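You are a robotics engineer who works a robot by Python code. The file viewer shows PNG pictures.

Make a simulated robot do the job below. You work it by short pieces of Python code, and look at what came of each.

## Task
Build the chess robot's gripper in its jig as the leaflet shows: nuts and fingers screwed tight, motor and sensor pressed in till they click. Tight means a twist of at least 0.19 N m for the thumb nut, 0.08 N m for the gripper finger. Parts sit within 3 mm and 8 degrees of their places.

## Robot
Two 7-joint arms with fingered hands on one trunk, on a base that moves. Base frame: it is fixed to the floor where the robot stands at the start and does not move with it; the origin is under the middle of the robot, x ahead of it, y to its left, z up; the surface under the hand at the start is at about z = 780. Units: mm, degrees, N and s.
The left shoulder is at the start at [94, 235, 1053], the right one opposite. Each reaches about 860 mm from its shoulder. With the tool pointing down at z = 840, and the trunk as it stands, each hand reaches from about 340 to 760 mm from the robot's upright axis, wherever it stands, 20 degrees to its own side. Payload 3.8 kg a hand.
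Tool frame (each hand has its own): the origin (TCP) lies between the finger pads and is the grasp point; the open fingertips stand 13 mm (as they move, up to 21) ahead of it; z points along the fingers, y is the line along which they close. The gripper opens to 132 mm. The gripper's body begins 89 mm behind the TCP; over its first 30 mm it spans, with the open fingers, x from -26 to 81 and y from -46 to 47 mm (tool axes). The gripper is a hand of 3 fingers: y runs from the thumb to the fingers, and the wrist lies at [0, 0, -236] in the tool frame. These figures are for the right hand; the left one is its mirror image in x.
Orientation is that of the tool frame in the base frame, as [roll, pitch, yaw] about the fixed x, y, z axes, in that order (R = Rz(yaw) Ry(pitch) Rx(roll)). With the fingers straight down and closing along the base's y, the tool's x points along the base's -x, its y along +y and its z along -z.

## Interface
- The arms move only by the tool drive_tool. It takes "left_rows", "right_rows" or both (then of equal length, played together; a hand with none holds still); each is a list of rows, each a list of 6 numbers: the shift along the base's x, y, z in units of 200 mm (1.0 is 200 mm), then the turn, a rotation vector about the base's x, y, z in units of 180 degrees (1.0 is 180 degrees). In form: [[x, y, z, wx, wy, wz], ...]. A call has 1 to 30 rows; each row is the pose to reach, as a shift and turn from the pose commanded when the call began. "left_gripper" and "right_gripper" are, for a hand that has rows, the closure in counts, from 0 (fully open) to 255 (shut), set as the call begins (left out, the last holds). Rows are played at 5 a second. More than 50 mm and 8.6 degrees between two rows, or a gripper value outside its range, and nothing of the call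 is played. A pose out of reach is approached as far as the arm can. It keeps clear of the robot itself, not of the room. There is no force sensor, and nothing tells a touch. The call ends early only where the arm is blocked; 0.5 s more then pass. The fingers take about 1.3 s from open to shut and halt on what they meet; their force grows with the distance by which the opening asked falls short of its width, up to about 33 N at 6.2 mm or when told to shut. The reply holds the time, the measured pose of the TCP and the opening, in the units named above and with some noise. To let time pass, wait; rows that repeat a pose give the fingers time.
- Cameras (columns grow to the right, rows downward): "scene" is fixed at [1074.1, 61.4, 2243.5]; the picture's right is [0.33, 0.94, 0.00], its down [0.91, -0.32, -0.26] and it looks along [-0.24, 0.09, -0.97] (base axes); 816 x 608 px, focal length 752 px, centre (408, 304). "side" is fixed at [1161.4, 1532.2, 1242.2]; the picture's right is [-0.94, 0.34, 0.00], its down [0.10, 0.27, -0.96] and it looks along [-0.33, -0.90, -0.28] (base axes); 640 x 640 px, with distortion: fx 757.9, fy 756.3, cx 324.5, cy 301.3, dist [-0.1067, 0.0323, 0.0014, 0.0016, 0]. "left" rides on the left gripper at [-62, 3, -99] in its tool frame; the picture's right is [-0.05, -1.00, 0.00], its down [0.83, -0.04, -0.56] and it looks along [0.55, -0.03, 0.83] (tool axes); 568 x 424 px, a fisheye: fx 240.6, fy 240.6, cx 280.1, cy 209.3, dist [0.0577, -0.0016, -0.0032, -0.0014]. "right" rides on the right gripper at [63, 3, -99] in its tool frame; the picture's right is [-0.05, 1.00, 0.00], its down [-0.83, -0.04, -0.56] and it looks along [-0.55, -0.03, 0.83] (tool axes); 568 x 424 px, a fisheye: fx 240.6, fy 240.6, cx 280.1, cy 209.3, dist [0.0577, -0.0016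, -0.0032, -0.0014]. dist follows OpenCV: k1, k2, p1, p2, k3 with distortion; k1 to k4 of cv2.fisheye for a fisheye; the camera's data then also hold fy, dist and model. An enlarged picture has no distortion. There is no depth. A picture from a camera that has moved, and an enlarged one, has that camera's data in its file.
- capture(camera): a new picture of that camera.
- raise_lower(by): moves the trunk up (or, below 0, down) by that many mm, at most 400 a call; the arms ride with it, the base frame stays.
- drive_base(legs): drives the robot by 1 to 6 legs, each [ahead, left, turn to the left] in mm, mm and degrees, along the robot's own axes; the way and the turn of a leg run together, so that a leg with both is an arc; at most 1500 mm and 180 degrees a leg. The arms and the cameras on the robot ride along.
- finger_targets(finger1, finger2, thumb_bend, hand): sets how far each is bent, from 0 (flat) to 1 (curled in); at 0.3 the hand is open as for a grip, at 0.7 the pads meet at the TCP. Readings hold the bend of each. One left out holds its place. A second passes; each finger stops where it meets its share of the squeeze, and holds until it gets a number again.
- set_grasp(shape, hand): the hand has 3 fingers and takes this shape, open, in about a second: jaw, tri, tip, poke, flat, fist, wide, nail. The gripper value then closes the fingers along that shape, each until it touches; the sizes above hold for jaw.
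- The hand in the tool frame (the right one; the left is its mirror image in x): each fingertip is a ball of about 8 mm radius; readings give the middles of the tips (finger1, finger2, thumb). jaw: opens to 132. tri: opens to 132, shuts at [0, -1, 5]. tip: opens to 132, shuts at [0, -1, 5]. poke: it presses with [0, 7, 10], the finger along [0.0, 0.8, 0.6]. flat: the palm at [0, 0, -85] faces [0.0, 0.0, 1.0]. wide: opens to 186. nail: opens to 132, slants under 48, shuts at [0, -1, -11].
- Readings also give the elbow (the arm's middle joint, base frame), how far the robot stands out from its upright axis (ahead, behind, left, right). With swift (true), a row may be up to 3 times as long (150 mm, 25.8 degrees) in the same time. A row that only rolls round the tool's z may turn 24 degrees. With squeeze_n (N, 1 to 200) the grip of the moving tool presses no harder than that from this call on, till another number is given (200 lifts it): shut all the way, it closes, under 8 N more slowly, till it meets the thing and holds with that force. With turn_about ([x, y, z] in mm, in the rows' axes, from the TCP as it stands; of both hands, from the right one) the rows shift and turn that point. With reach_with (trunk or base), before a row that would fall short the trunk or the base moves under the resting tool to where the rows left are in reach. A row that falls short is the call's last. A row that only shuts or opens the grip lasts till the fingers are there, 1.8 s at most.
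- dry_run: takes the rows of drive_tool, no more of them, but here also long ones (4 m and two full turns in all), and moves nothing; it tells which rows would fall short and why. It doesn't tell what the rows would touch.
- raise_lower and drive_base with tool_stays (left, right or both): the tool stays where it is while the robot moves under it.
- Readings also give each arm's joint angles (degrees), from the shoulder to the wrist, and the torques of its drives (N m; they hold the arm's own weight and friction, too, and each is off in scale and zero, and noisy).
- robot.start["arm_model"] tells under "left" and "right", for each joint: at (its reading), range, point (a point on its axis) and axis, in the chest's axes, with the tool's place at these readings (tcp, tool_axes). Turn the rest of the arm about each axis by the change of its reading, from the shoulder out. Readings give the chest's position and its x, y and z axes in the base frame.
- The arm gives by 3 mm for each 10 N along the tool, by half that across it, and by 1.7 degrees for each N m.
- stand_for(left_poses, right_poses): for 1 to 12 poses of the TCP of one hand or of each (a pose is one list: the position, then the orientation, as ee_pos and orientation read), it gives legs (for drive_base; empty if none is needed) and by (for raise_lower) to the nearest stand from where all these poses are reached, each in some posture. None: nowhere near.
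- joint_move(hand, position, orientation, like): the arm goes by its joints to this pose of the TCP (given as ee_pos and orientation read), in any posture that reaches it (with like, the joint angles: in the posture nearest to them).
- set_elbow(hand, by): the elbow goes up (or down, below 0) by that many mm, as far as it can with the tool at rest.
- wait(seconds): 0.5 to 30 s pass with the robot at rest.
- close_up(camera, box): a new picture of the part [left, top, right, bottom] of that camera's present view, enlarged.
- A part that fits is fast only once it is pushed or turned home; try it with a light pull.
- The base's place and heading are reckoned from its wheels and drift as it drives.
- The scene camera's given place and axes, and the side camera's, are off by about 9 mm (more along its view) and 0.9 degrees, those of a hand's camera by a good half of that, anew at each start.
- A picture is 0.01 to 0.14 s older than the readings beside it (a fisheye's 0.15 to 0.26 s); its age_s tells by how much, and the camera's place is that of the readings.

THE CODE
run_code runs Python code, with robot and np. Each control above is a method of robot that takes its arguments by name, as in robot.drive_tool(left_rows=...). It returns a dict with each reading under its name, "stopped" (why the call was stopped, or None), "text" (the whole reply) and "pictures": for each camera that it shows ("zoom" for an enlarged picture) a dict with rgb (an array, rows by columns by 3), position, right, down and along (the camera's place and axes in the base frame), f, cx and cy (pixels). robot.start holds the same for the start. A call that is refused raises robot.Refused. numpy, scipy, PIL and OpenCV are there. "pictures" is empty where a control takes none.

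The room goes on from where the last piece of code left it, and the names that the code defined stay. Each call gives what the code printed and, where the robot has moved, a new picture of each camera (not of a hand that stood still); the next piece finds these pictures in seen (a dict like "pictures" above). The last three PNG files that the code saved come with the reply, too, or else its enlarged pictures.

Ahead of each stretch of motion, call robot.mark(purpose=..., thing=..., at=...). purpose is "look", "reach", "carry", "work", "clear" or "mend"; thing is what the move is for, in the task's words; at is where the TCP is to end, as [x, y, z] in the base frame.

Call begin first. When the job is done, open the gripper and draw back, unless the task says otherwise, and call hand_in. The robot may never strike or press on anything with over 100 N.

Request:
begin()

```text
The code runs in /workdir/runs/start0.
time_s: 0.0
left_ee_pos: [526.9, 274.8, 1001.4]
left_orientation: [180.0, -0.1, -180.0]
left_opening: 131.8
left_shape: jaw
left_bend: [0.3, 0.3, 0.3]
left_fingertips: [[-11.4, 74.4, 5.5], [11.3, 74.0, 5.0], [0.0, -74.7, 4.2]]
left_joint angles: [110.8, 73.6, -48.2, 92.3, -80.8, 115.2, -42.0]
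left_joint torques: [12.28, 5.74, 9.77, -1.08, -0.01, -0.01, -0.05]
left_elbow: [325.5, 454.9, 1105.6]
right_ee_pos: [351.7, -118.7, 1072.7]
right_orientation: [-180.0, 0.0, -180.0]
right_opening: 131.9
right_shape: jaw
right_bend: [0.3, 0.3, 0.3]
right_fingertips: [[11.9, 73.5, 5.4], [-12.6, 74.6, 4.6], [-0.6, -75.1, 4.0]]
right_joint angles: [128.4, 61.1, -44.9, 116.4, 125.2, -115.2, 6.9]
right_joint torques: [12.0, 2.5, 4.32, -2.25, 0.11, -0.05, -0.17]
right_elbow: [359.3, -383.2, 1168.5]
trunk travel left (down, up): [-350.0, 132.0]
robot x, y, heading: [0.2, 2.2, 0.1]
stands out: [614.0, 280.0, 528.0, 455.0]
chest position: [46.7, 0.2, 1048.7]
chest axes: [[0.874, 0.0, -0.4859], [0.0, 1.0, 0.0], [0.4859, 0.0, 0.874]]
at 0 s; pictures: scene, right, left, side
```

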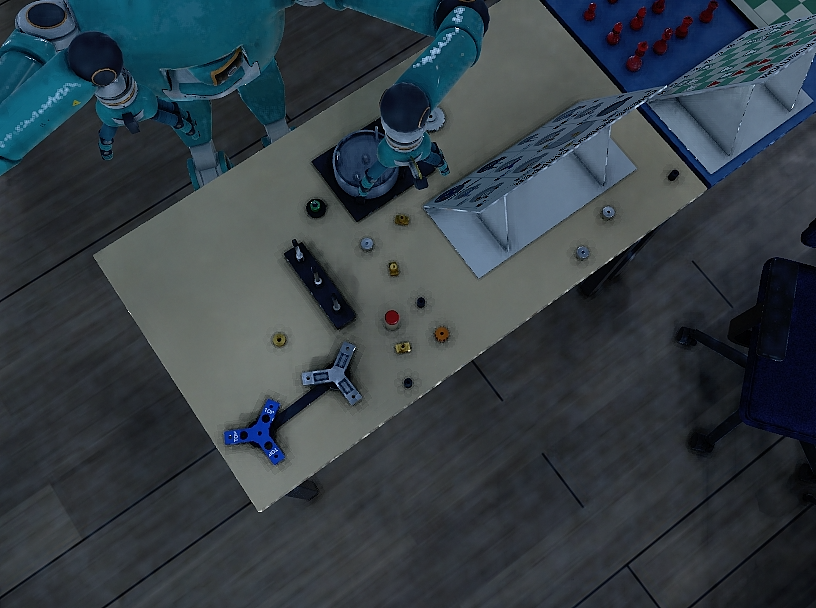

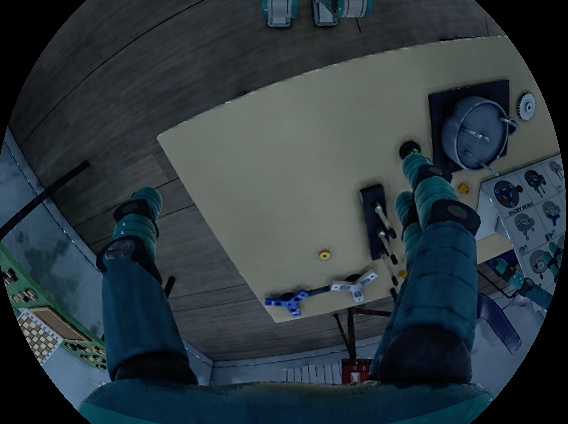

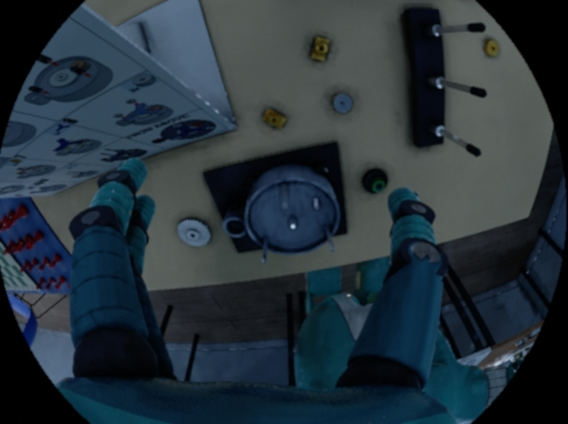

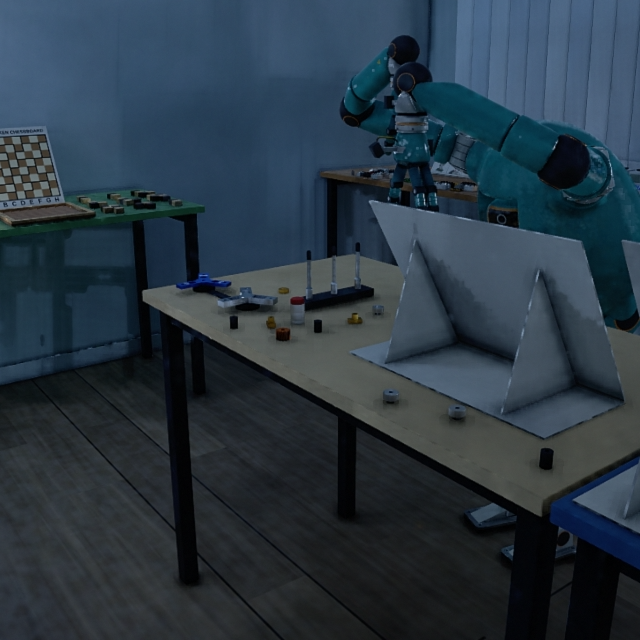

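```python
import cv2, numpy as np
from PIL import Image
print(robot.start.keys())
for k,v in robot.start['pictures'].items():
    print(k,{a:b for a,b in v.items() if a!='rgb'})
def save(p,name,g=1.0):
    im=p['rgb'] if isinstance(p,dict) else p
    im=np.asarray(im).astype(np.float32)/255
    im=np.clip(im,0,1)**(1/g)
    Image.fromarray((im*255).astype(np.uint8)).save(name)
r=robot.close_up(camera='left',box=[0,20,250,220]); save(r['pictures']['zoom'],'a.png',1.5); print({a:b for a,b in r['pictures']['zoom'].items() if a!='rgb'})
r=robot.close_up(camera='scene',box=[420,70,660,250]); save(r['pictures']['zoom'],'b.png',1.5)
r=robot.close_up(camera='right',box=[460,140,568,300]); save(r['pictures']['zoom'],'c.png',1.5)
print(robot.start['arm_model'])
```

```text
dict_keys(['stopped', 'text', 'time_s', 'left_ee_pos', 'left_orientation', 'left_opening', 'left_shape', 'left_bend', 'left_fingertips', 'left_joint angles', 'left_joint torques', 'left_elbow', 'right_ee_pos', 'right_orientation', 'right_opening', 'right_shape', 'right_bend', 'right_fingertips', 'right_joint angles', 'right_joint torques', 'right_elbow', 'trunk travel left (down, up)', 'robot x, y, heading', 'stands out', 'chest position', 'chest axes', 'pictures', 'arm_model'])
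scene {'position': array([1074.1,   61.4, 2243.5]), 'right': array([0.3348, 0.9423, 0.    ]), 'down': array([ 0.9101, -0.3233, -0.2591]), 'along': array([-0.2441,  0.0867, -0.9659]), 'f': 751.6, 'cx': 408.0, 'cy': 304.0, 'age_s': 0.064}
right {'position': array([ 290.3, -116.6, 1171.2]), 'right': array([ 5.330e-02,  9.985e-01, -2.000e-04]), 'down': array([ 0.8304, -0.0442,  0.5554]), 'along': array([ 0.5546, -0.0298, -0.8316]), 'f': 240.6, 'cx': 280.1, 'cy': 209.3, 'fy': 240.6, 'dist': array([ 0.0577, -0.0016, -0.0032, -0.0014]), 'model': 'fisheye', 'age_s': 0.178}
left {'position': array([ 588.9,  278.7, 1099.4]), 'right': array([ 5.250e-02, -9.986e-01, -2.000e-04]), 'down': array([-0.8315, -0.0439,  0.5538]), 'along': array([-0.553 , -0.0289, -0.8326]), 'f': 240.6, 'cx': 280.1, 'cy': 209.3, 'fy': 240.6, 'dist': array([ 0.0577, -0.0016, -0.0032, -0.0014]), 'model': 'fisheye', 'age_s': 0.24}
side {'position': array([1161.4, 1532.2, 1242.2]), 'right': array([-0.9388,  0.3445,  0.    ]), 'down': array([ 0.0979,  0.2667, -0.9588]), 'along': array([-0.3303, -0.9001, -0.2841]), 'f': 757.9, 'cx': 324.5, 'cy': 301.3, 'fy': 756.3, 'dist': array([-0.1067,  0.0323,  0.0014,  0.0016,  0.    ]), 'model': 'radial', 'age_s': 0.058}
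{'position': array([ 588.9,  278.7, 1099.4]), 'right': array([ 5.250e-02, -9.986e-01, -2.000e-04]), 'down': array([-0.8315, -0.0439,  0.5538]), 'along': array([-0.553 , -0.0289, -0.8326]), 'f': 255.9, 'cx': 548.6, 'cy': 548.6, 'age_s': 0.24}
{'left': {'at': [110.8, 73.57, -48.21, 92.28, -80.79, 115.16, -42.0], 'range': [[-66.0, 170.0], [-23.0, 147.0], [-147.0, 147.0], [2.0, 144.0], [-164.0, 164.0], [-115.0, 115.0], [-172.0, 172.0]], 'point': [[20.0, 173.9, 0.0], [39.1, 234.7, 26.4], [89.1, 306.1, 68.4], [216.1, 453.5, 186.5], [262.6, 410.4, 263.6], [327.9, 274.3, 398.4], [354.6, 274.3, 350.3]], 'axis': [[0.0, -0.9553, -0.2955], [-0.3551, -0.2763, 0.8931], [-0.5176, -0.7374, -0.4339], [0.7836, -0.2048, -0.5866], [-0.3228, 0.6725, -0.666], [0.6495, 0.6692, 0.361], [-0.4859, 0.0001, 0.874]], 'slides': [False, False, False, False, False, False, False], 'tcp': [442.7, 274.3, 191.8], 'tool_axes': [[-0.874, -0.0002, -0.4859], [-0.0001, 1.0, -0.0002], [0.4859, -0.0001, -0.874]]}, 'right': {'at': [128.38, 61.07, -44.89, 116.43, 125.24, -115.17, 6.94], 'range': [[-66.0, 170.0], [-23.0, 147.0], [-147.0, 147.0], [2.0, 144.0], [-164.0, 164.0], [-115.0, 115.0], [-172.0, 172.0]], 'point': [[20.0, -173.9, 0.0], [36.0, -233.1, 31.6], [90.6, -284.4, 92.8], [216.5, -382.1, 255.3], [201.9, -300.8, 311.2], [140.8, -119.0, 375.7], [167.5, -119.0, 327.7]], 'axis': [[0.0, -0.9553, 0.2955], [0.6209, -0.2316, -0.7489], [0.565, -0.5299, 0.6324], [-0.8231, -0.4145, 0.3882], [-0.302, 0.8984, 0.3188], [0.8677, 0.1206, 0.4823], [0.4859, 0.0001, -0.874]], 'slides': [False, False, False, False, False, False, False], 'tcp': [255.7, -119.0, 169.2], 'tool_axes': [[-0.874, 0.0002, -0.4859], [0.0001, 1.0, 0.0002], [0.4859, 0.0001, -0.874]]}}
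at 0 s; pictures: a.png, b.png, c.png
```

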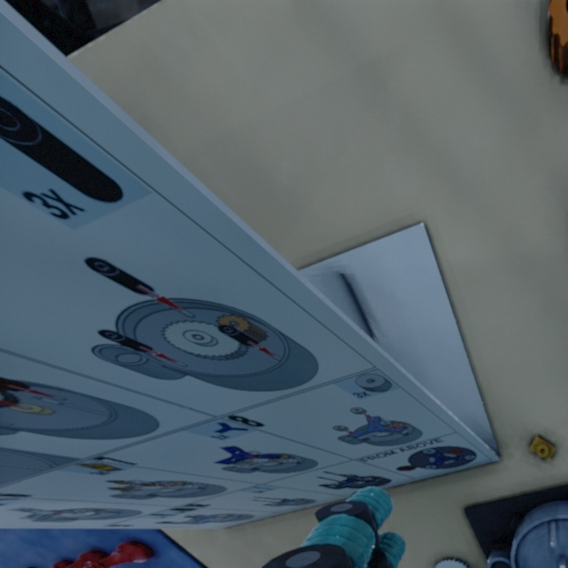

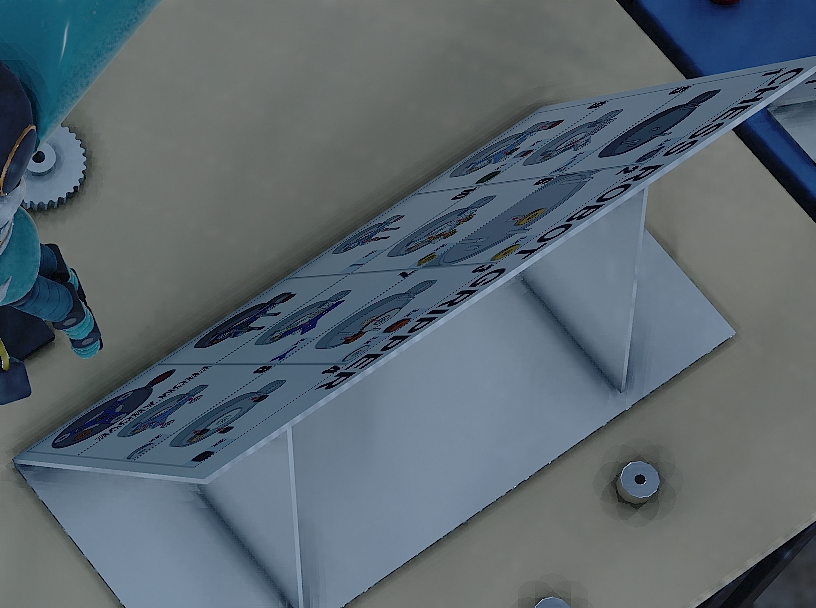

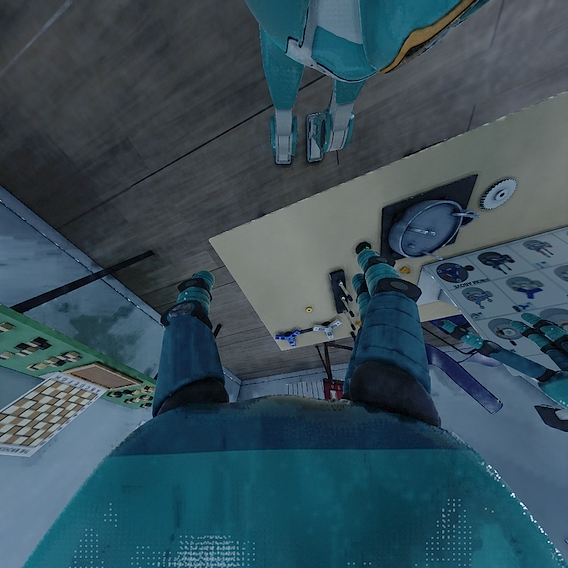

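```python
from scipy.spatial.transform import Rotation as Rot
def ray(p,u,v):
    f=p['f']; fy=p.get('fy',f); m=p.get('model')
    if m=='fisheye':
        K=np.array([[f,0,p['cx']],[0,fy,p['cy']],[0,0,1]])
        xd=(u-p['cx'])/f; yd=(v-p['cy'])/fy; rd=np.hypot(xd,yd); k=p['dist']; th=rd
        for _ in range(20):
            th=rd/(1+k[0]*th**2+k[1]*th**4+k[2]*th**6+k[3]*th**8)
        d=np.array([np.sin(th)*xd/max(rd,1e-9),np.sin(th)*yd/max(rd,1e-9),np.cos(th)])
    elif m=='radial':
        K=np.array([[f,0,p['cx']],[0,fy,p['cy']],[0,0,1]])
        x=cv2.undistortPoints(np.array([[[u,v]]],float),K,np.array(p['dist']))[0,0]
        d=np.array([x[0],x[1],1])
    else:
        d=np.array([(u-p['cx'])/f,(v-p['cy'])/fy,1])
    w=d[0]*np.array(p['right'])+d[1]*np.array(p['down'])+d[2]*np.array(p['along'])
    return np.array(p['position'],float),w/np.linalg.norm(w)
def onz(p,u,v,z):
    o,d=ray(p,u,v); return o+d*(z-o[2])/d[2]
def proj(p,X):
    X=np.atleast_2d(np.array(X,float))-p['position']
    c=np.stack([X@p['right'],X@p['down'],X@p['along']],1)
    f=p['f']; fy=p.get('fy',f); m=p.get('model')
    if m=='fisheye':
        r=np.hypot(c[:,0],c[:,1]); th=np.arctan2(r,c[:,2]); k=p['dist']
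        td=th*(1+k[0]*th**2+k[1]*th**4+k[2]*th**6+k[3]*th**8)
        x=c[:,0]/np.maximum(r,1e-9)*td; y=c[:,1]/np.maximum(r,1e-9)*td
    else:
        x=c[:,0]/c[:,2]; y=c[:,1]/c[:,2]
        if m=='radial':
            k1,k2,p1,p2,k3=p['dist']; r2=x*x+y*y; s=1+k1*r2+k2*r2*r2+k3*r2**3
            x,y=x*s+2*p1*x*y+p2*(r2+2*x*x), y*s+p1*(r2+2*y*y)+2*p2*x*y
    return np.stack([f*x+p['cx'],fy*y+p['cy']],1)
def tri(*obs):
    A=np.zeros((3,3));b=np.zeros(3);rs=[]
    for p,u,v in obs:
        o,d=ray(p,u,v);M=np.eye(3)-np.outer(d,d);A+=M;b+=M@o;rs.append((o,M))
    X=np.linalg.solve(A,b); return X,[round(float(np.linalg.norm(M@(X-o))),1) for o,M in rs]
Z={}
def zoom(cam,box,name,g=1.5):
    p=robot.close_up(camera=cam,box=[int(round(x)) for x in box])['pictures']['zoom']; Z[name]=p; save(p,name+'.png',g); return p
np.set_printoptions(precision=1,suppress=True,linewidth=150)
zoom('scene',[290,110,450,230],'s1')
zoom('scene',[270,200,460,342],'s2')
zoom('scene',[215,320,455,500],'s3')
```

```text
at 0 s; pictures: s1.png, s2.png, s3.png
```

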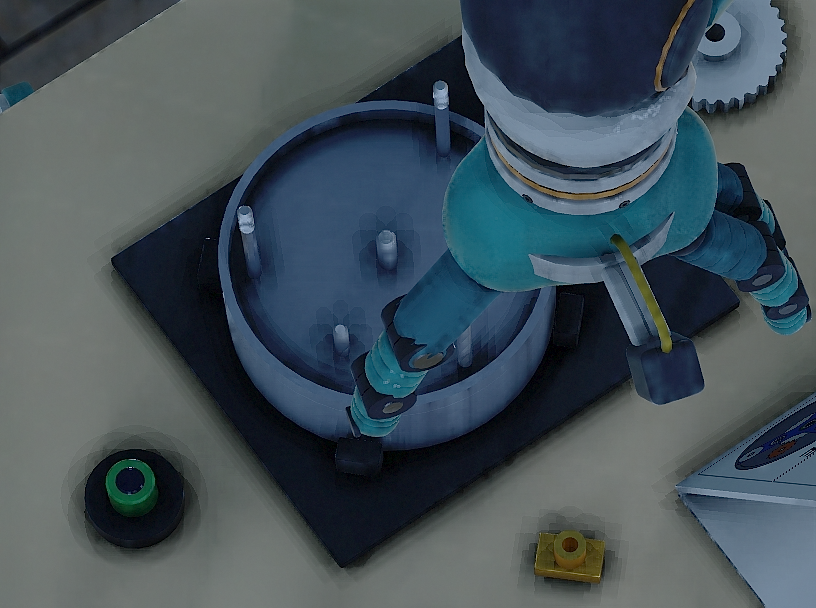

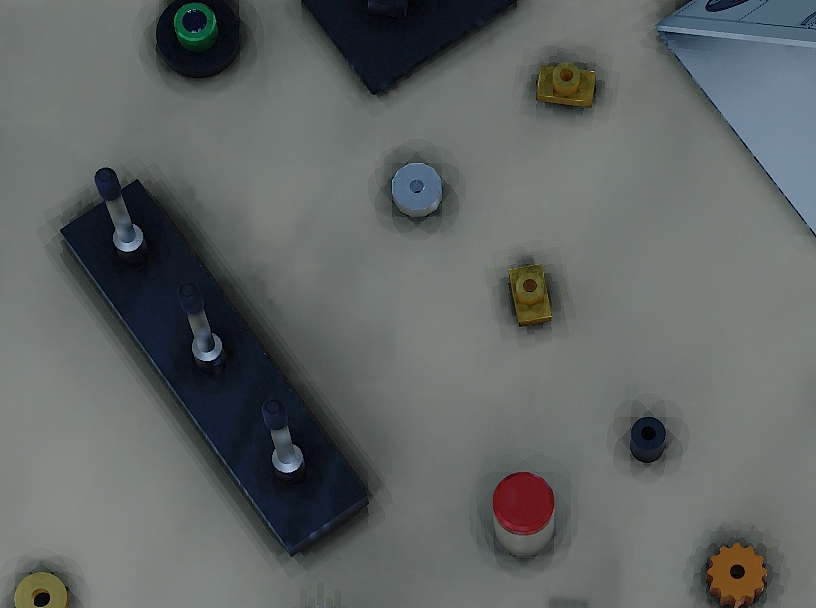

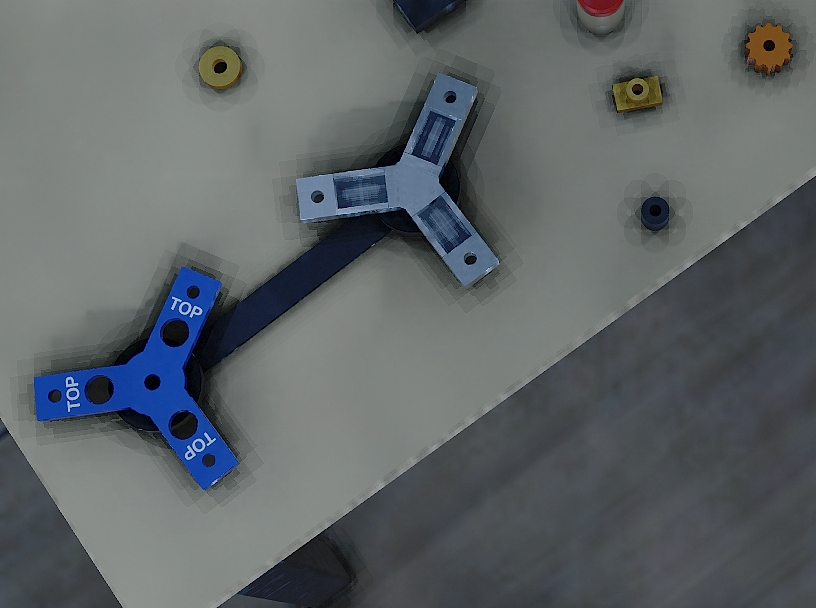

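```python
P0=robot.start['pictures']
sc,sd=P0['scene'],P0['side']
b=zoom('scene',[420,70,690,270],'b')
zoom('side',[340,180,640,480],'sd1')
zoom('side',[160,220,400,380],'sd2')
```

```text
at 0 s; pictures: b.png, sd1.png, sd2.png
```

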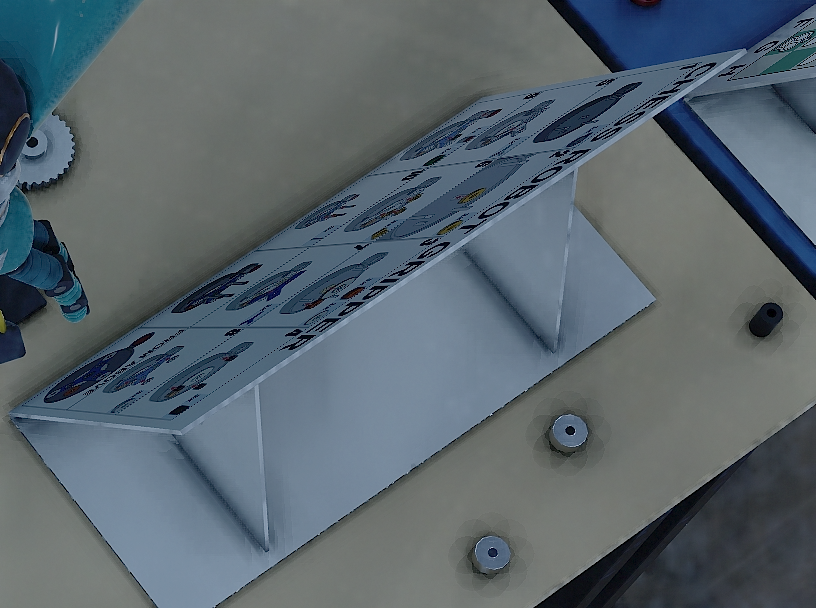

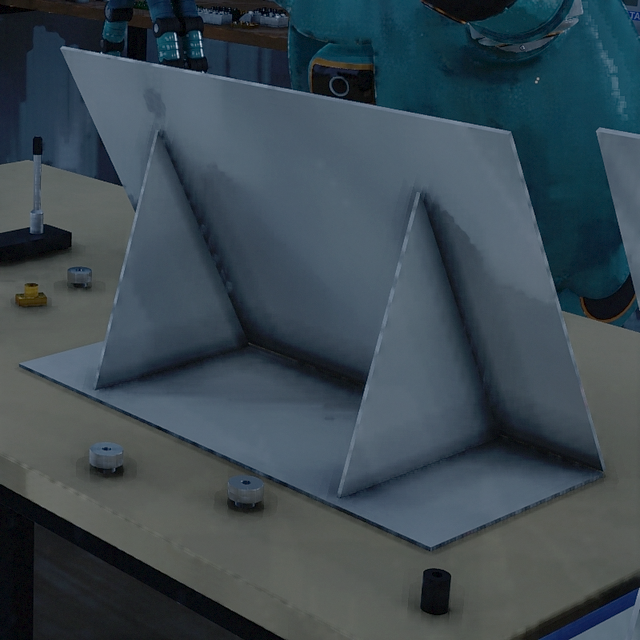

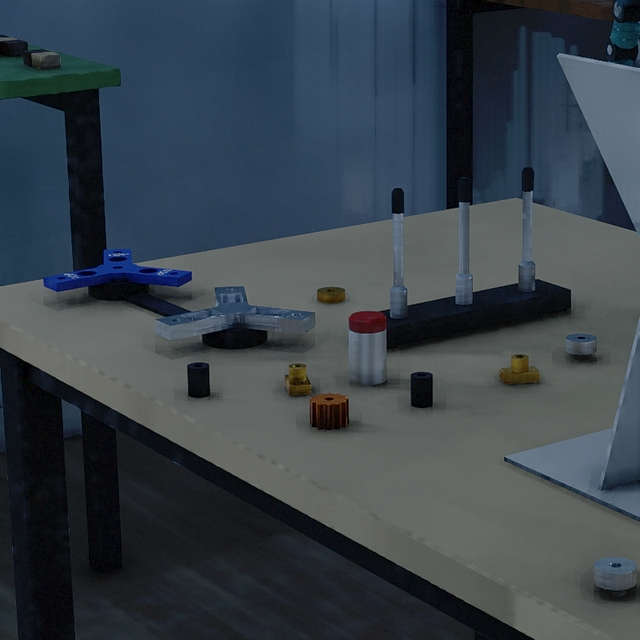

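```python
b=Z['b'];s1=Z['sd1'];s2=Z['sd2']
TR,e=tri((b,181,431),(s1,63,47));print(TR,e)
TL,e=tri((b,744,50),(s1,510,130));print(TL,e)
BL,e=tri((b,480,99),(s1,603,468));print(BL,e)
print(tri((b,654,299),(s1,431,547)))
print('nutA',tri((b,570,430),(s1,245,481)))
print('nutB',tri((b,492,552),(s1,106,447)))
print('spacer',tri((b,772,313),(s1,436,573)))
BR=onz(b,11,413,BL[2]);print(BR)
print('motor',tri((Z['s2'],523,501),(s2,368,316)))
print('pinion',tri((Z['s2'],737,571),(s2,329,398)))
print('sp',tri((Z['s2'],648,432),(s2,421,375)))
print('nut',tri((Z['s2'],417,186),(s2,581,337)))
print('f',tri((Z['s2'],106,177),(s2,528,168)))
print('f',tri((Z['s2'],190,291),(s2,464,177)))
print('f',tri((Z['s2'],274,408),(s2,398,188)))
def rectify(p,TL,TR,BL,W,H):
    a,c=np.meshgrid(np.linspace(0,1,W),np.linspace(0,1,H))
    X=TL+a[...,None]*(TR-TL)+c[...,None]*(BL-TL)
    uv=proj(p,X.reshape(-1,3)).reshape(H,W,2).astype(np.float32)
    return cv2.remap(p['rgb'],uv[...,0],uv[...,1],cv2.INTER_CUBIC)
acc=np.zeros((900,1400,3));cnt=np.zeros((900,1400,1))
for box in [[420,140,556,242],[470,110,606,212],[540,70,676,172]]:
    for k in range(3):
        p=robot.close_up(camera='scene',box=box)['pictures']['zoom']
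        im=rectify(p,TL,TR,BL,1400,900).astype(float)
        m=rectify({**p,'rgb':np.full_like(p['rgb'],255)},TL,TR,BL,1400,900)[...,:1]>250
        acc+=im*m;cnt+=m
save(acc/np.maximum(cnt,1)*1.6,'leaf.png',1.2)
```

```text
[ 649.4  343.6 1037.9] [7.3, 7.3]
[ 531.7  752.  1037.6] [10.7, 10.7]
[384.9 705.9 771.2] [12.0, 12.0]
(array([570.5, 760.8, 767.9]), [11.8, 11.8])
nutA (array([647.4, 657.1, 783.1]), [10.2, 10.2])
nutB (array([711.8, 570.6, 783.6]), [9.6, 9.6])
spacer (array([614.7, 824.3, 788.6]), [11.7, 11.7])
[512.2 295.9 771.2]
motor (array([720.2, 152.8, 817.3]), [7.7, 7.7])
pinion (array([777.4, 237.2, 785.9]), [7.8, 7.8])
sp (array([701.9, 220.8, 789.4]), [7.4, 7.4])
nut (array([547.6, 158.9, 783.9]), [8.0, 8.0])
f (array([536. ,  22.3, 890.5]), [7.0, 7.0])
f (array([599.9,  41.2, 891.8]), [6.9, 6.9])
f (array([663. ,  59.4, 891.5]), [7.1, 7.1])
at 0 s; pictures: leaf.png
```

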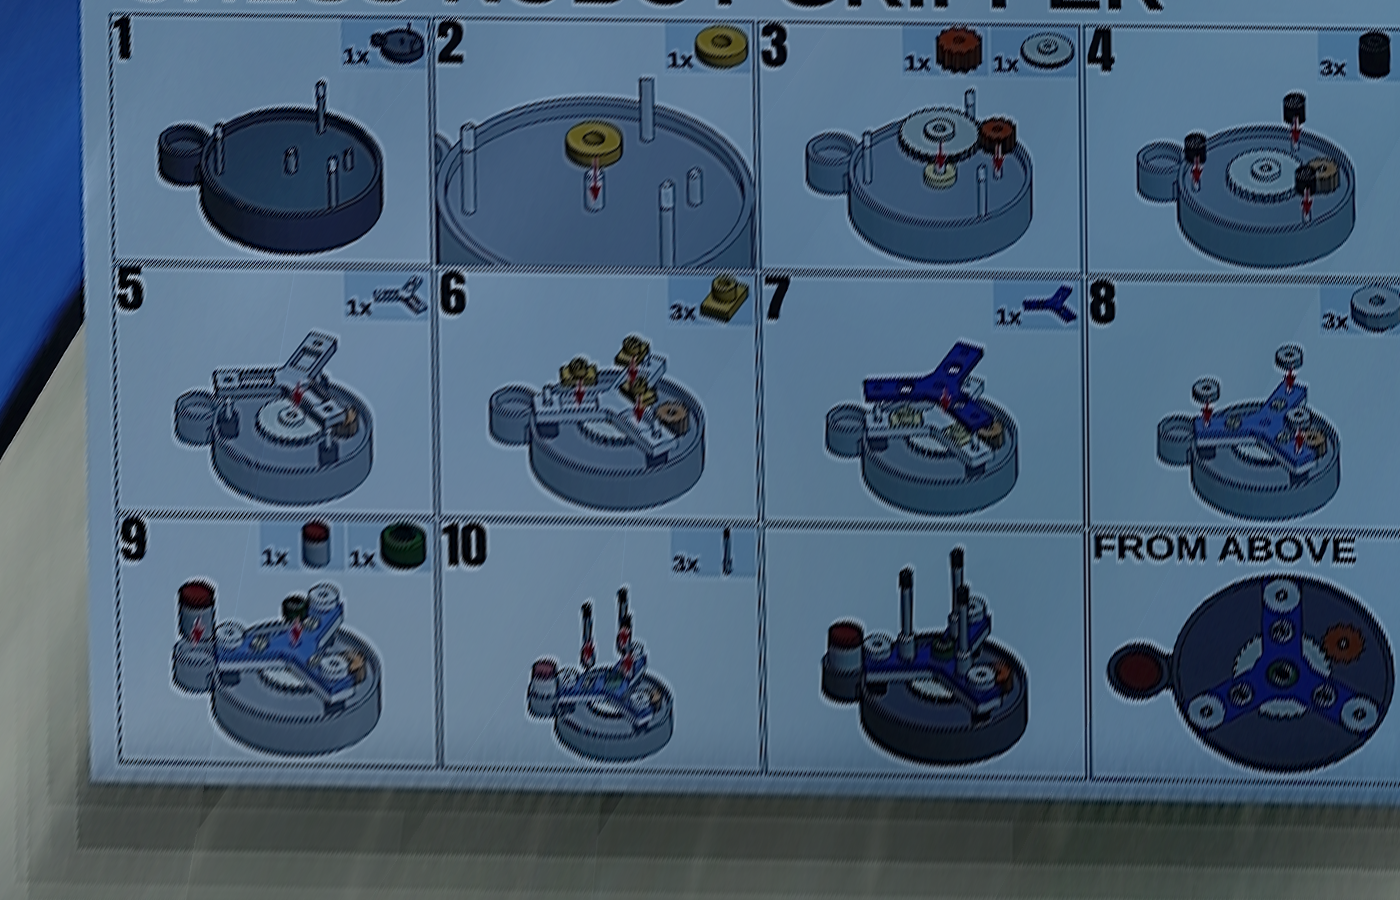

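```python
zoom('left',[220,145,360,265],'l1',1.6)
zoom('left',[250,20,400,132],'l2',1.6)
zoom('right',[250,230,410,330],'r1',1.6)
for k in ['l1','l2','r1']: print({a:b for a,b in Z[k].items() if a!='rgb'})
```

```text
{'position': array([ 588.9,  278.7, 1099.4]), 'right': array([ 0.1, -1. , -0. ]), 'down': array([-0.8, -0. ,  0.6]), 'along': array([-0.6, -0. , -0.8]), 'f': 932.5, 'cx': 241.7, 'cy': 302.0, 'age_s': 0.24}
{'position': array([ 588.9,  278.7, 1099.4]), 'right': array([ 0.1, -1. , -0. ]), 'down': array([-0.8, -0. ,  0.6]), 'along': array([-0.6, -0. , -0.8]), 'f': 694.9, 'cx': 105.9, 'cy': 763.7, 'age_s': 0.24}
{'position': array([ 290.3, -116.6, 1171.2]), 'right': array([ 0.1,  1. , -0. ]), 'down': array([ 0.8, -0. ,  0.6]), 'along': array([ 0.6, -0. , -0.8]), 'f': 734.7, 'cx': 99.2, 'cy': 34.2, 'age_s': 0.178}
at 0 s; pictures: l1.png, l2.png, r1.png
```

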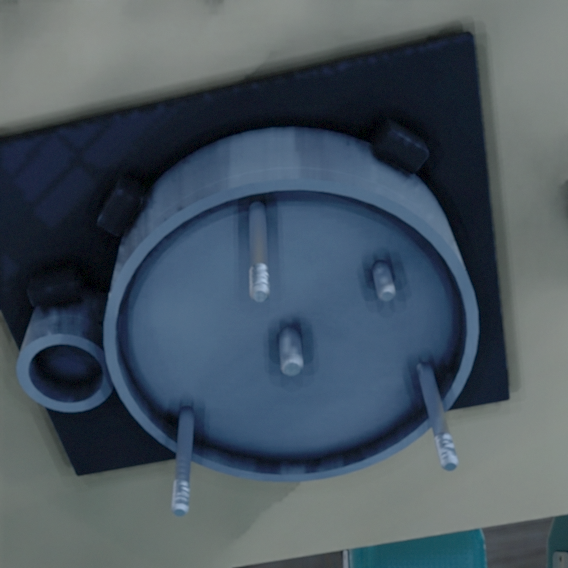

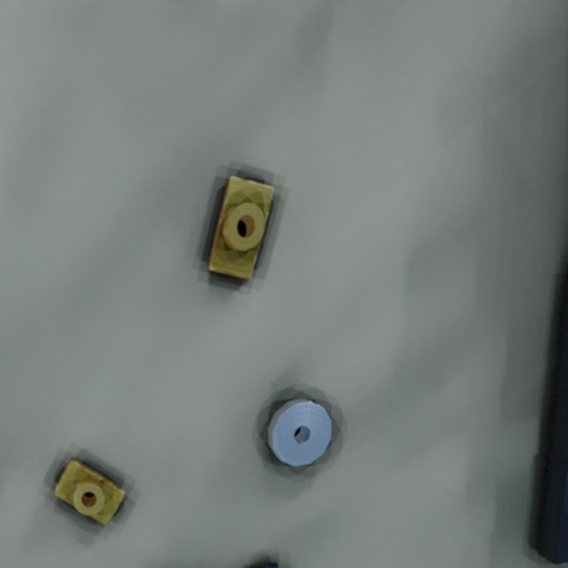

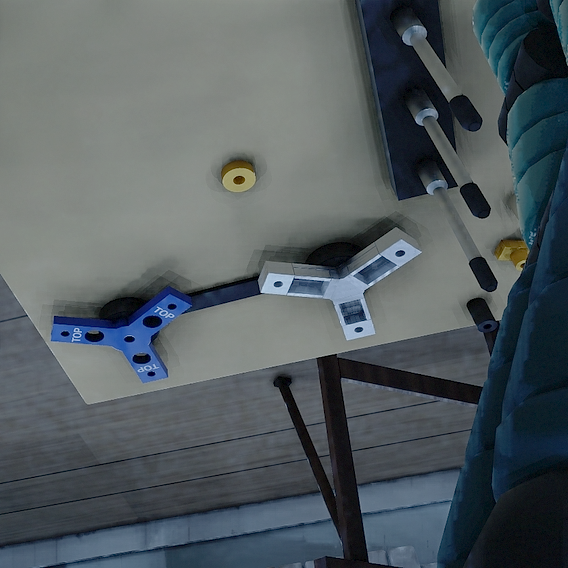

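```python
# homography straight from the scene picture's leaflet corners
def zoom_to_full(p,u,v,full):
    o,d=ray(p,u,v); return proj(full,o+d*1000)[0]
src=np.array([zoom_to_full(b,*q,sc) for q in [(744,50),(181,431),(11,413),(480,99)]],np.float32)
W,H=2100,1500
Hm=cv2.getPerspectiveTransform(np.array([[0,0],[W,0],[W,H],[0,H]],np.float32),src)
a,c=np.meshgrid(np.arange(W),np.arange(H))
uvf=cv2.perspectiveTransform(np.stack([a,c],-1).reshape(-1,1,2).astype(np.float32),Hm).reshape(-1,2)
D=((uvf[:,0]-sc['cx'])/sc['f'])[:,None]*sc['right']+((uvf[:,1]-sc['cy'])/sc['f'])[:,None]*sc['down']+sc['along']
X=sc['position']+D*1000
acc=np.zeros((H,W,3));cnt=np.zeros((H,W,1))
for box in [[420,140,556,242],[423,137,559,239],[470,110,606,212],[467,113,603,215],[540,70,676,172],[537,73,673,175],[500,90,636,192],[445,125,581,227]]:
    p=robot.close_up(camera='scene',box=box)['pictures']['zoom']
    uv=proj(p,X).reshape(H,W,2).astype(np.float32)
    im=cv2.remap(p['rgb'],uv[...,0],uv[...,1],cv2.INTER_LINEAR).astype(float)
    m=((uv[...,0]>1)&(uv[...,0]<p['rgb'].shape[1]-2)&(uv[...,1]>1)&(uv[...,1]<p['rgb'].shape[0]-2))[...,None]
    acc+=im*m;cnt+=m
L=cv2.GaussianBlur(acc/np.maximum(cnt,1),(0,0),1.5)*1.8
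save(L[100:620],'leaf1.png',1.3);save(L[580:1080],'leaf2.png',1.3);save(L[1020:],'leaf3.png',1.3)
```

```text
at 0 s; pictures: none, as the robot has not moved
```

View /workdir/runs/start0/leaf1.png

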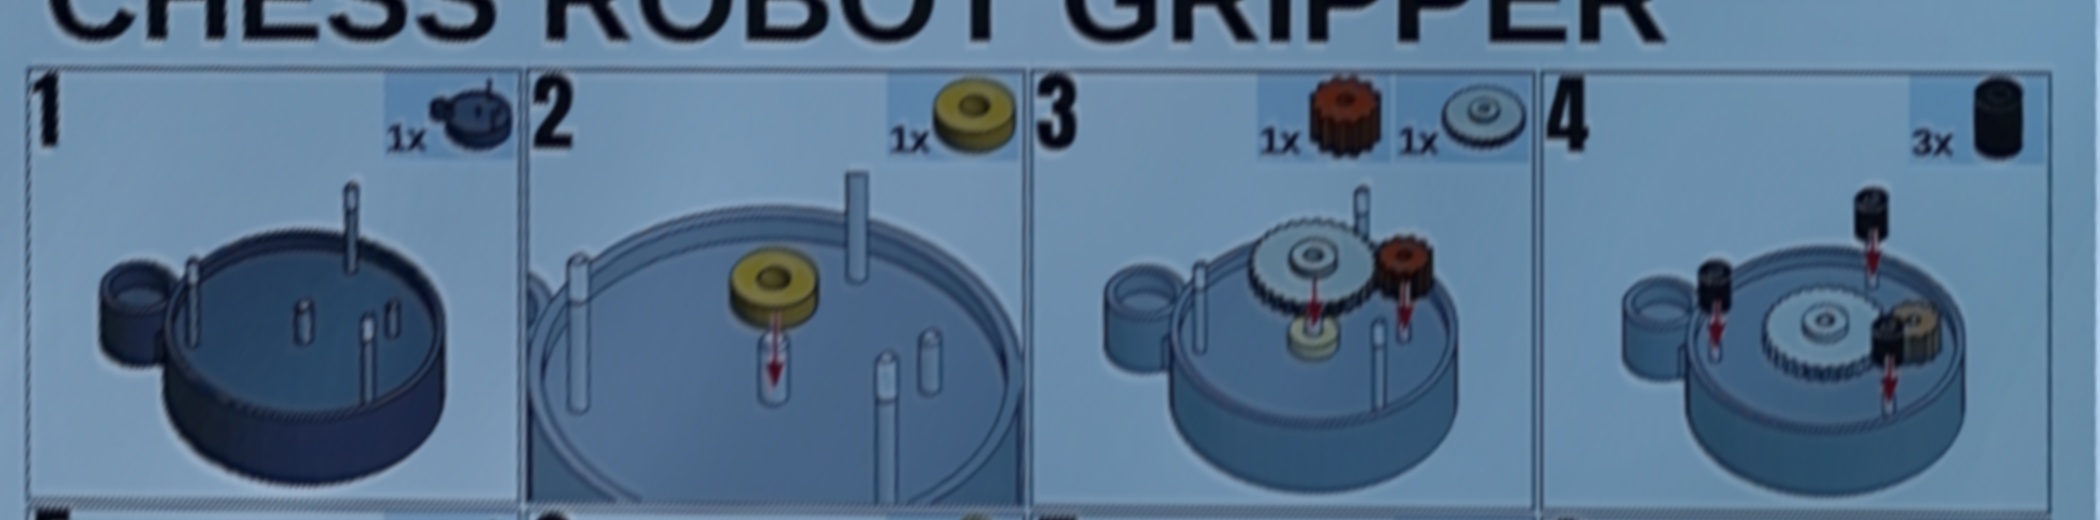

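View /workdir/runs/start0/leaf2.png

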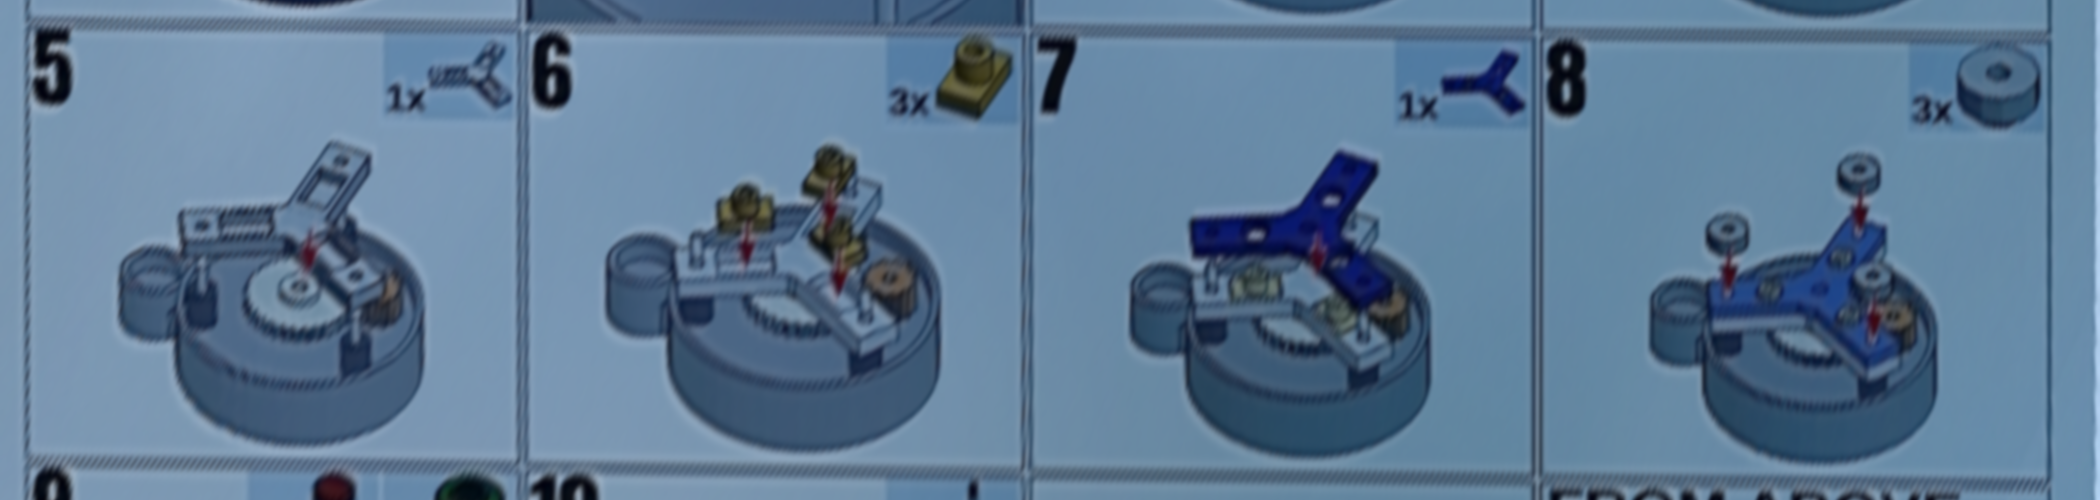

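View /workdir/runs/start0/leaf3.png

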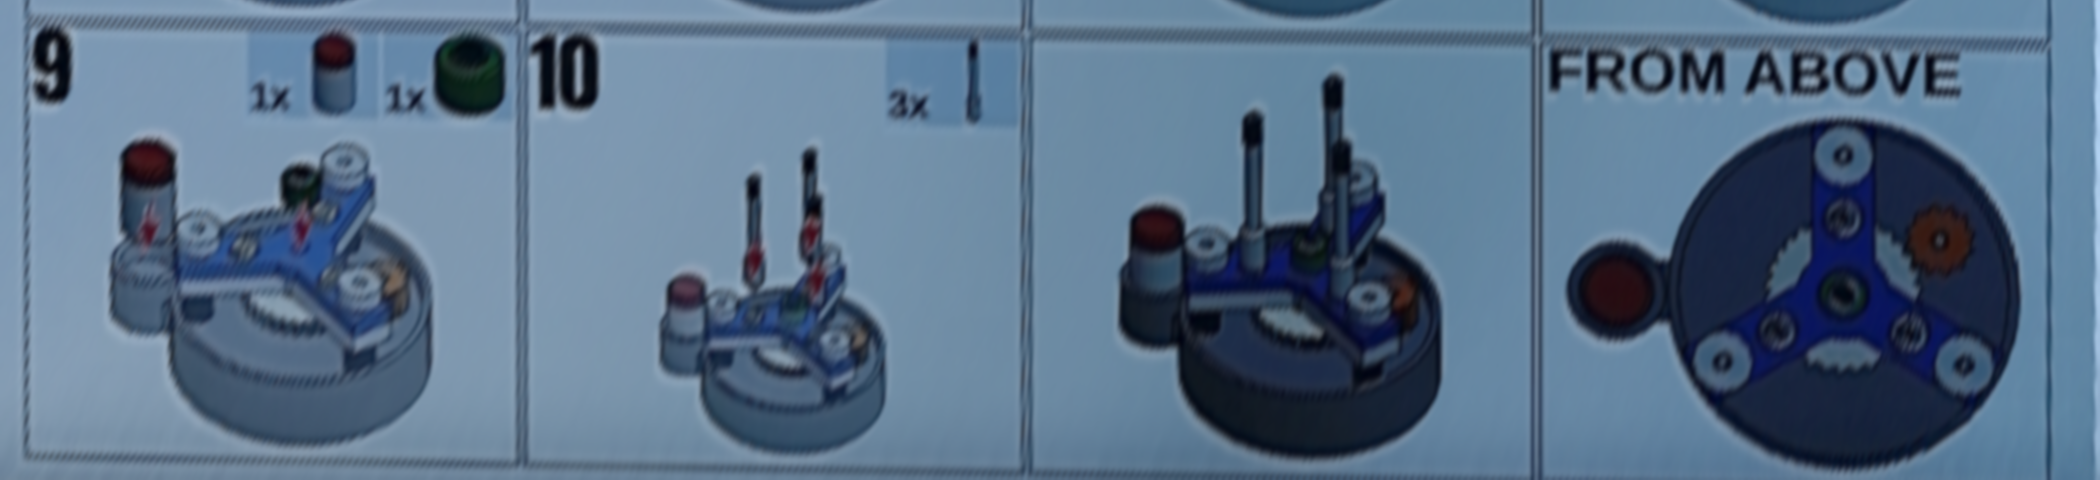

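```python
r=robot.capture(camera='left'); print(r.keys()); print(r['text'])
for n,(u,v) in dict(c1=(94,257),c2=(260,512),c3=(709,187),edge=(537,0),jig=(366,161),gear=(431,120),sensor=(315,206),washer=(279,339),blue=(260,433),clear=(337,375),sp=(408,383),sl3=(403,347),foot=(205,175),foot2=(280,135),chair=(685,335),chair2=(760,300),bt=(547,0)).items():
    print(n,onz(sc,u,v,772 if 'foot' not in n and 'chair' not in n else 50))
zoom('scene',[380,80,480,155],'s4')
zoom('left',[160,200,260,275],'l3',1.6)
zoom('left',[345,150,425,210],'l4',1.6)
```

```text
dict_keys(['stopped', 'text', 'taken', 'pictures'])
taken
c1 [ 391.  -382.9  772. ]
c2 [ 991.6 -205.7  772. ]
c3 [673.9 879.2 772. ]
edge [126.1 709.4 772. ]
jig [374.2 214.8 772. ]
gear [329.5 378.8 772. ]
sensor [436.   80.8 772. ]
washer [684.1 -74.1 772. ]
blue [ 850.1 -163.4  772. ]
clear [792.2  12.6 772. ]
sp [854.2 139.5 772. ]
sl3 [782.6 154.3 772. ]
foot [ -94.1 -206.    50. ]
foot2 [-148.2   58.8   50. ]
chair [ 887.3 1006.2   50. ]
chair2 [ 864.5 1266.1   50. ]
bt [133.7 730.8 772. ]
at 0 s; pictures: s4.png, l3.png, l4.png
```

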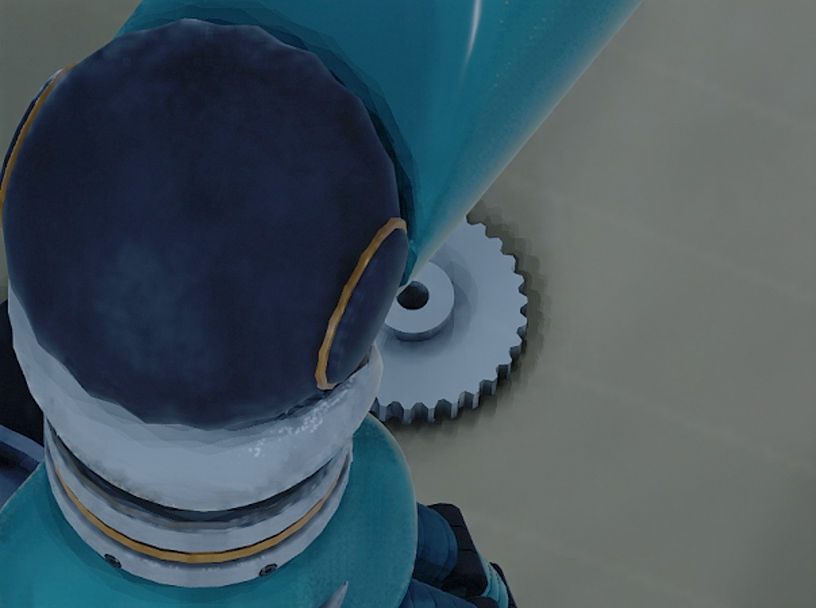

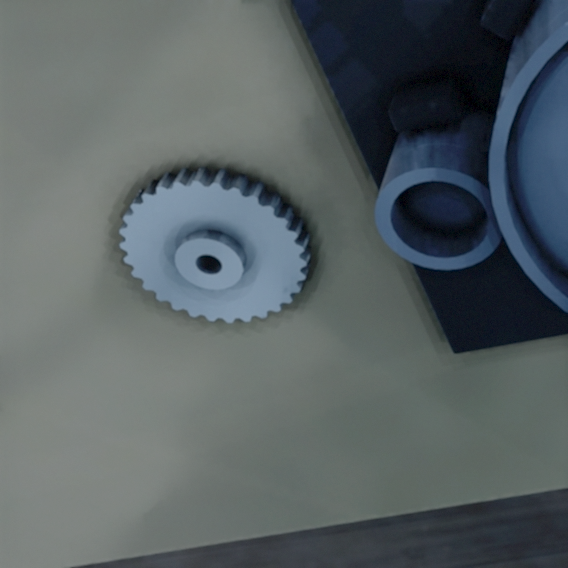

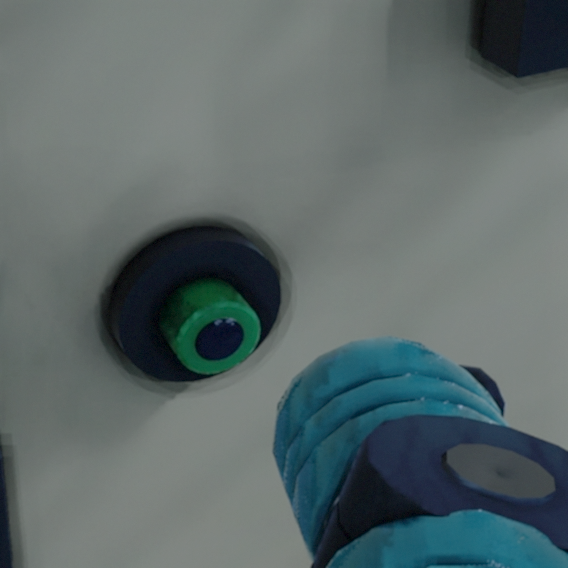

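```python
for pose in [[684,-74,790,180,0,180],[850,-163,800,180,0,180],[777,237,790,180,0,180],[445,205,830,180,0,180]]:
    print(pose,'R',robot.stand_for(right_poses=[pose])['text']); print('   L',robot.stand_for(left_poses=[pose])['text'])
for pose in [[712,570,790,180,0,180],[615,824,790,180,0,180]]:
    print(pose,'L',robot.stand_for(left_poses=[pose])['text'])
zoom('scene',[60,0,340,210],'t1',1.7)
zoom('right',[230,0,400,100],'t2',1.7)
zoom('side',[0,100,400,500],'t3',1.5)
```

```text
[684, -74, 790, 180, 0, 180] R legs: [[150.0, 0.0, 0.0]]
by: 0.0
   L legs: [[150.0, -75.0, 0.0]]
by: 0.0
[850, -163, 800, 180, 0, 180] R legs: [[150.0, 0.0, 0.0], [0.0, 0.0, 30.0]]
by: 0.0
   L legs: [[150.0, 0.0, 0.0], [0.0, 0.0, -60.0]]
by: 0.0
[777, 237, 790, 180, 0, 180] R legs: [[75.0, 75.0, 0.0], [0.0, 0.0, 60.0]]
by: 0.0
   L legs: [[150.0, 0.0, 0.0], [0.0, 0.0, -15.0]]
by: 0.0
[445, 205, 830, 180, 0, 180] R legs: [[75.0, 75.0, 0.0]]
by: 0.0
   L legs: []
by: 0.0
[712, 570, 790, 180, 0, 180] L legs: [[150.0, 75.0, 0.0], [0.0, 0.0, -15.0]]
by: 0.0
[615, 824, 790, 180, 0, 180] L legs: [[75.0, 375.0, 0.0]]
by: 0.0
at 0 s; pictures: scene, side, t1.png, t2.png, t3.png
```

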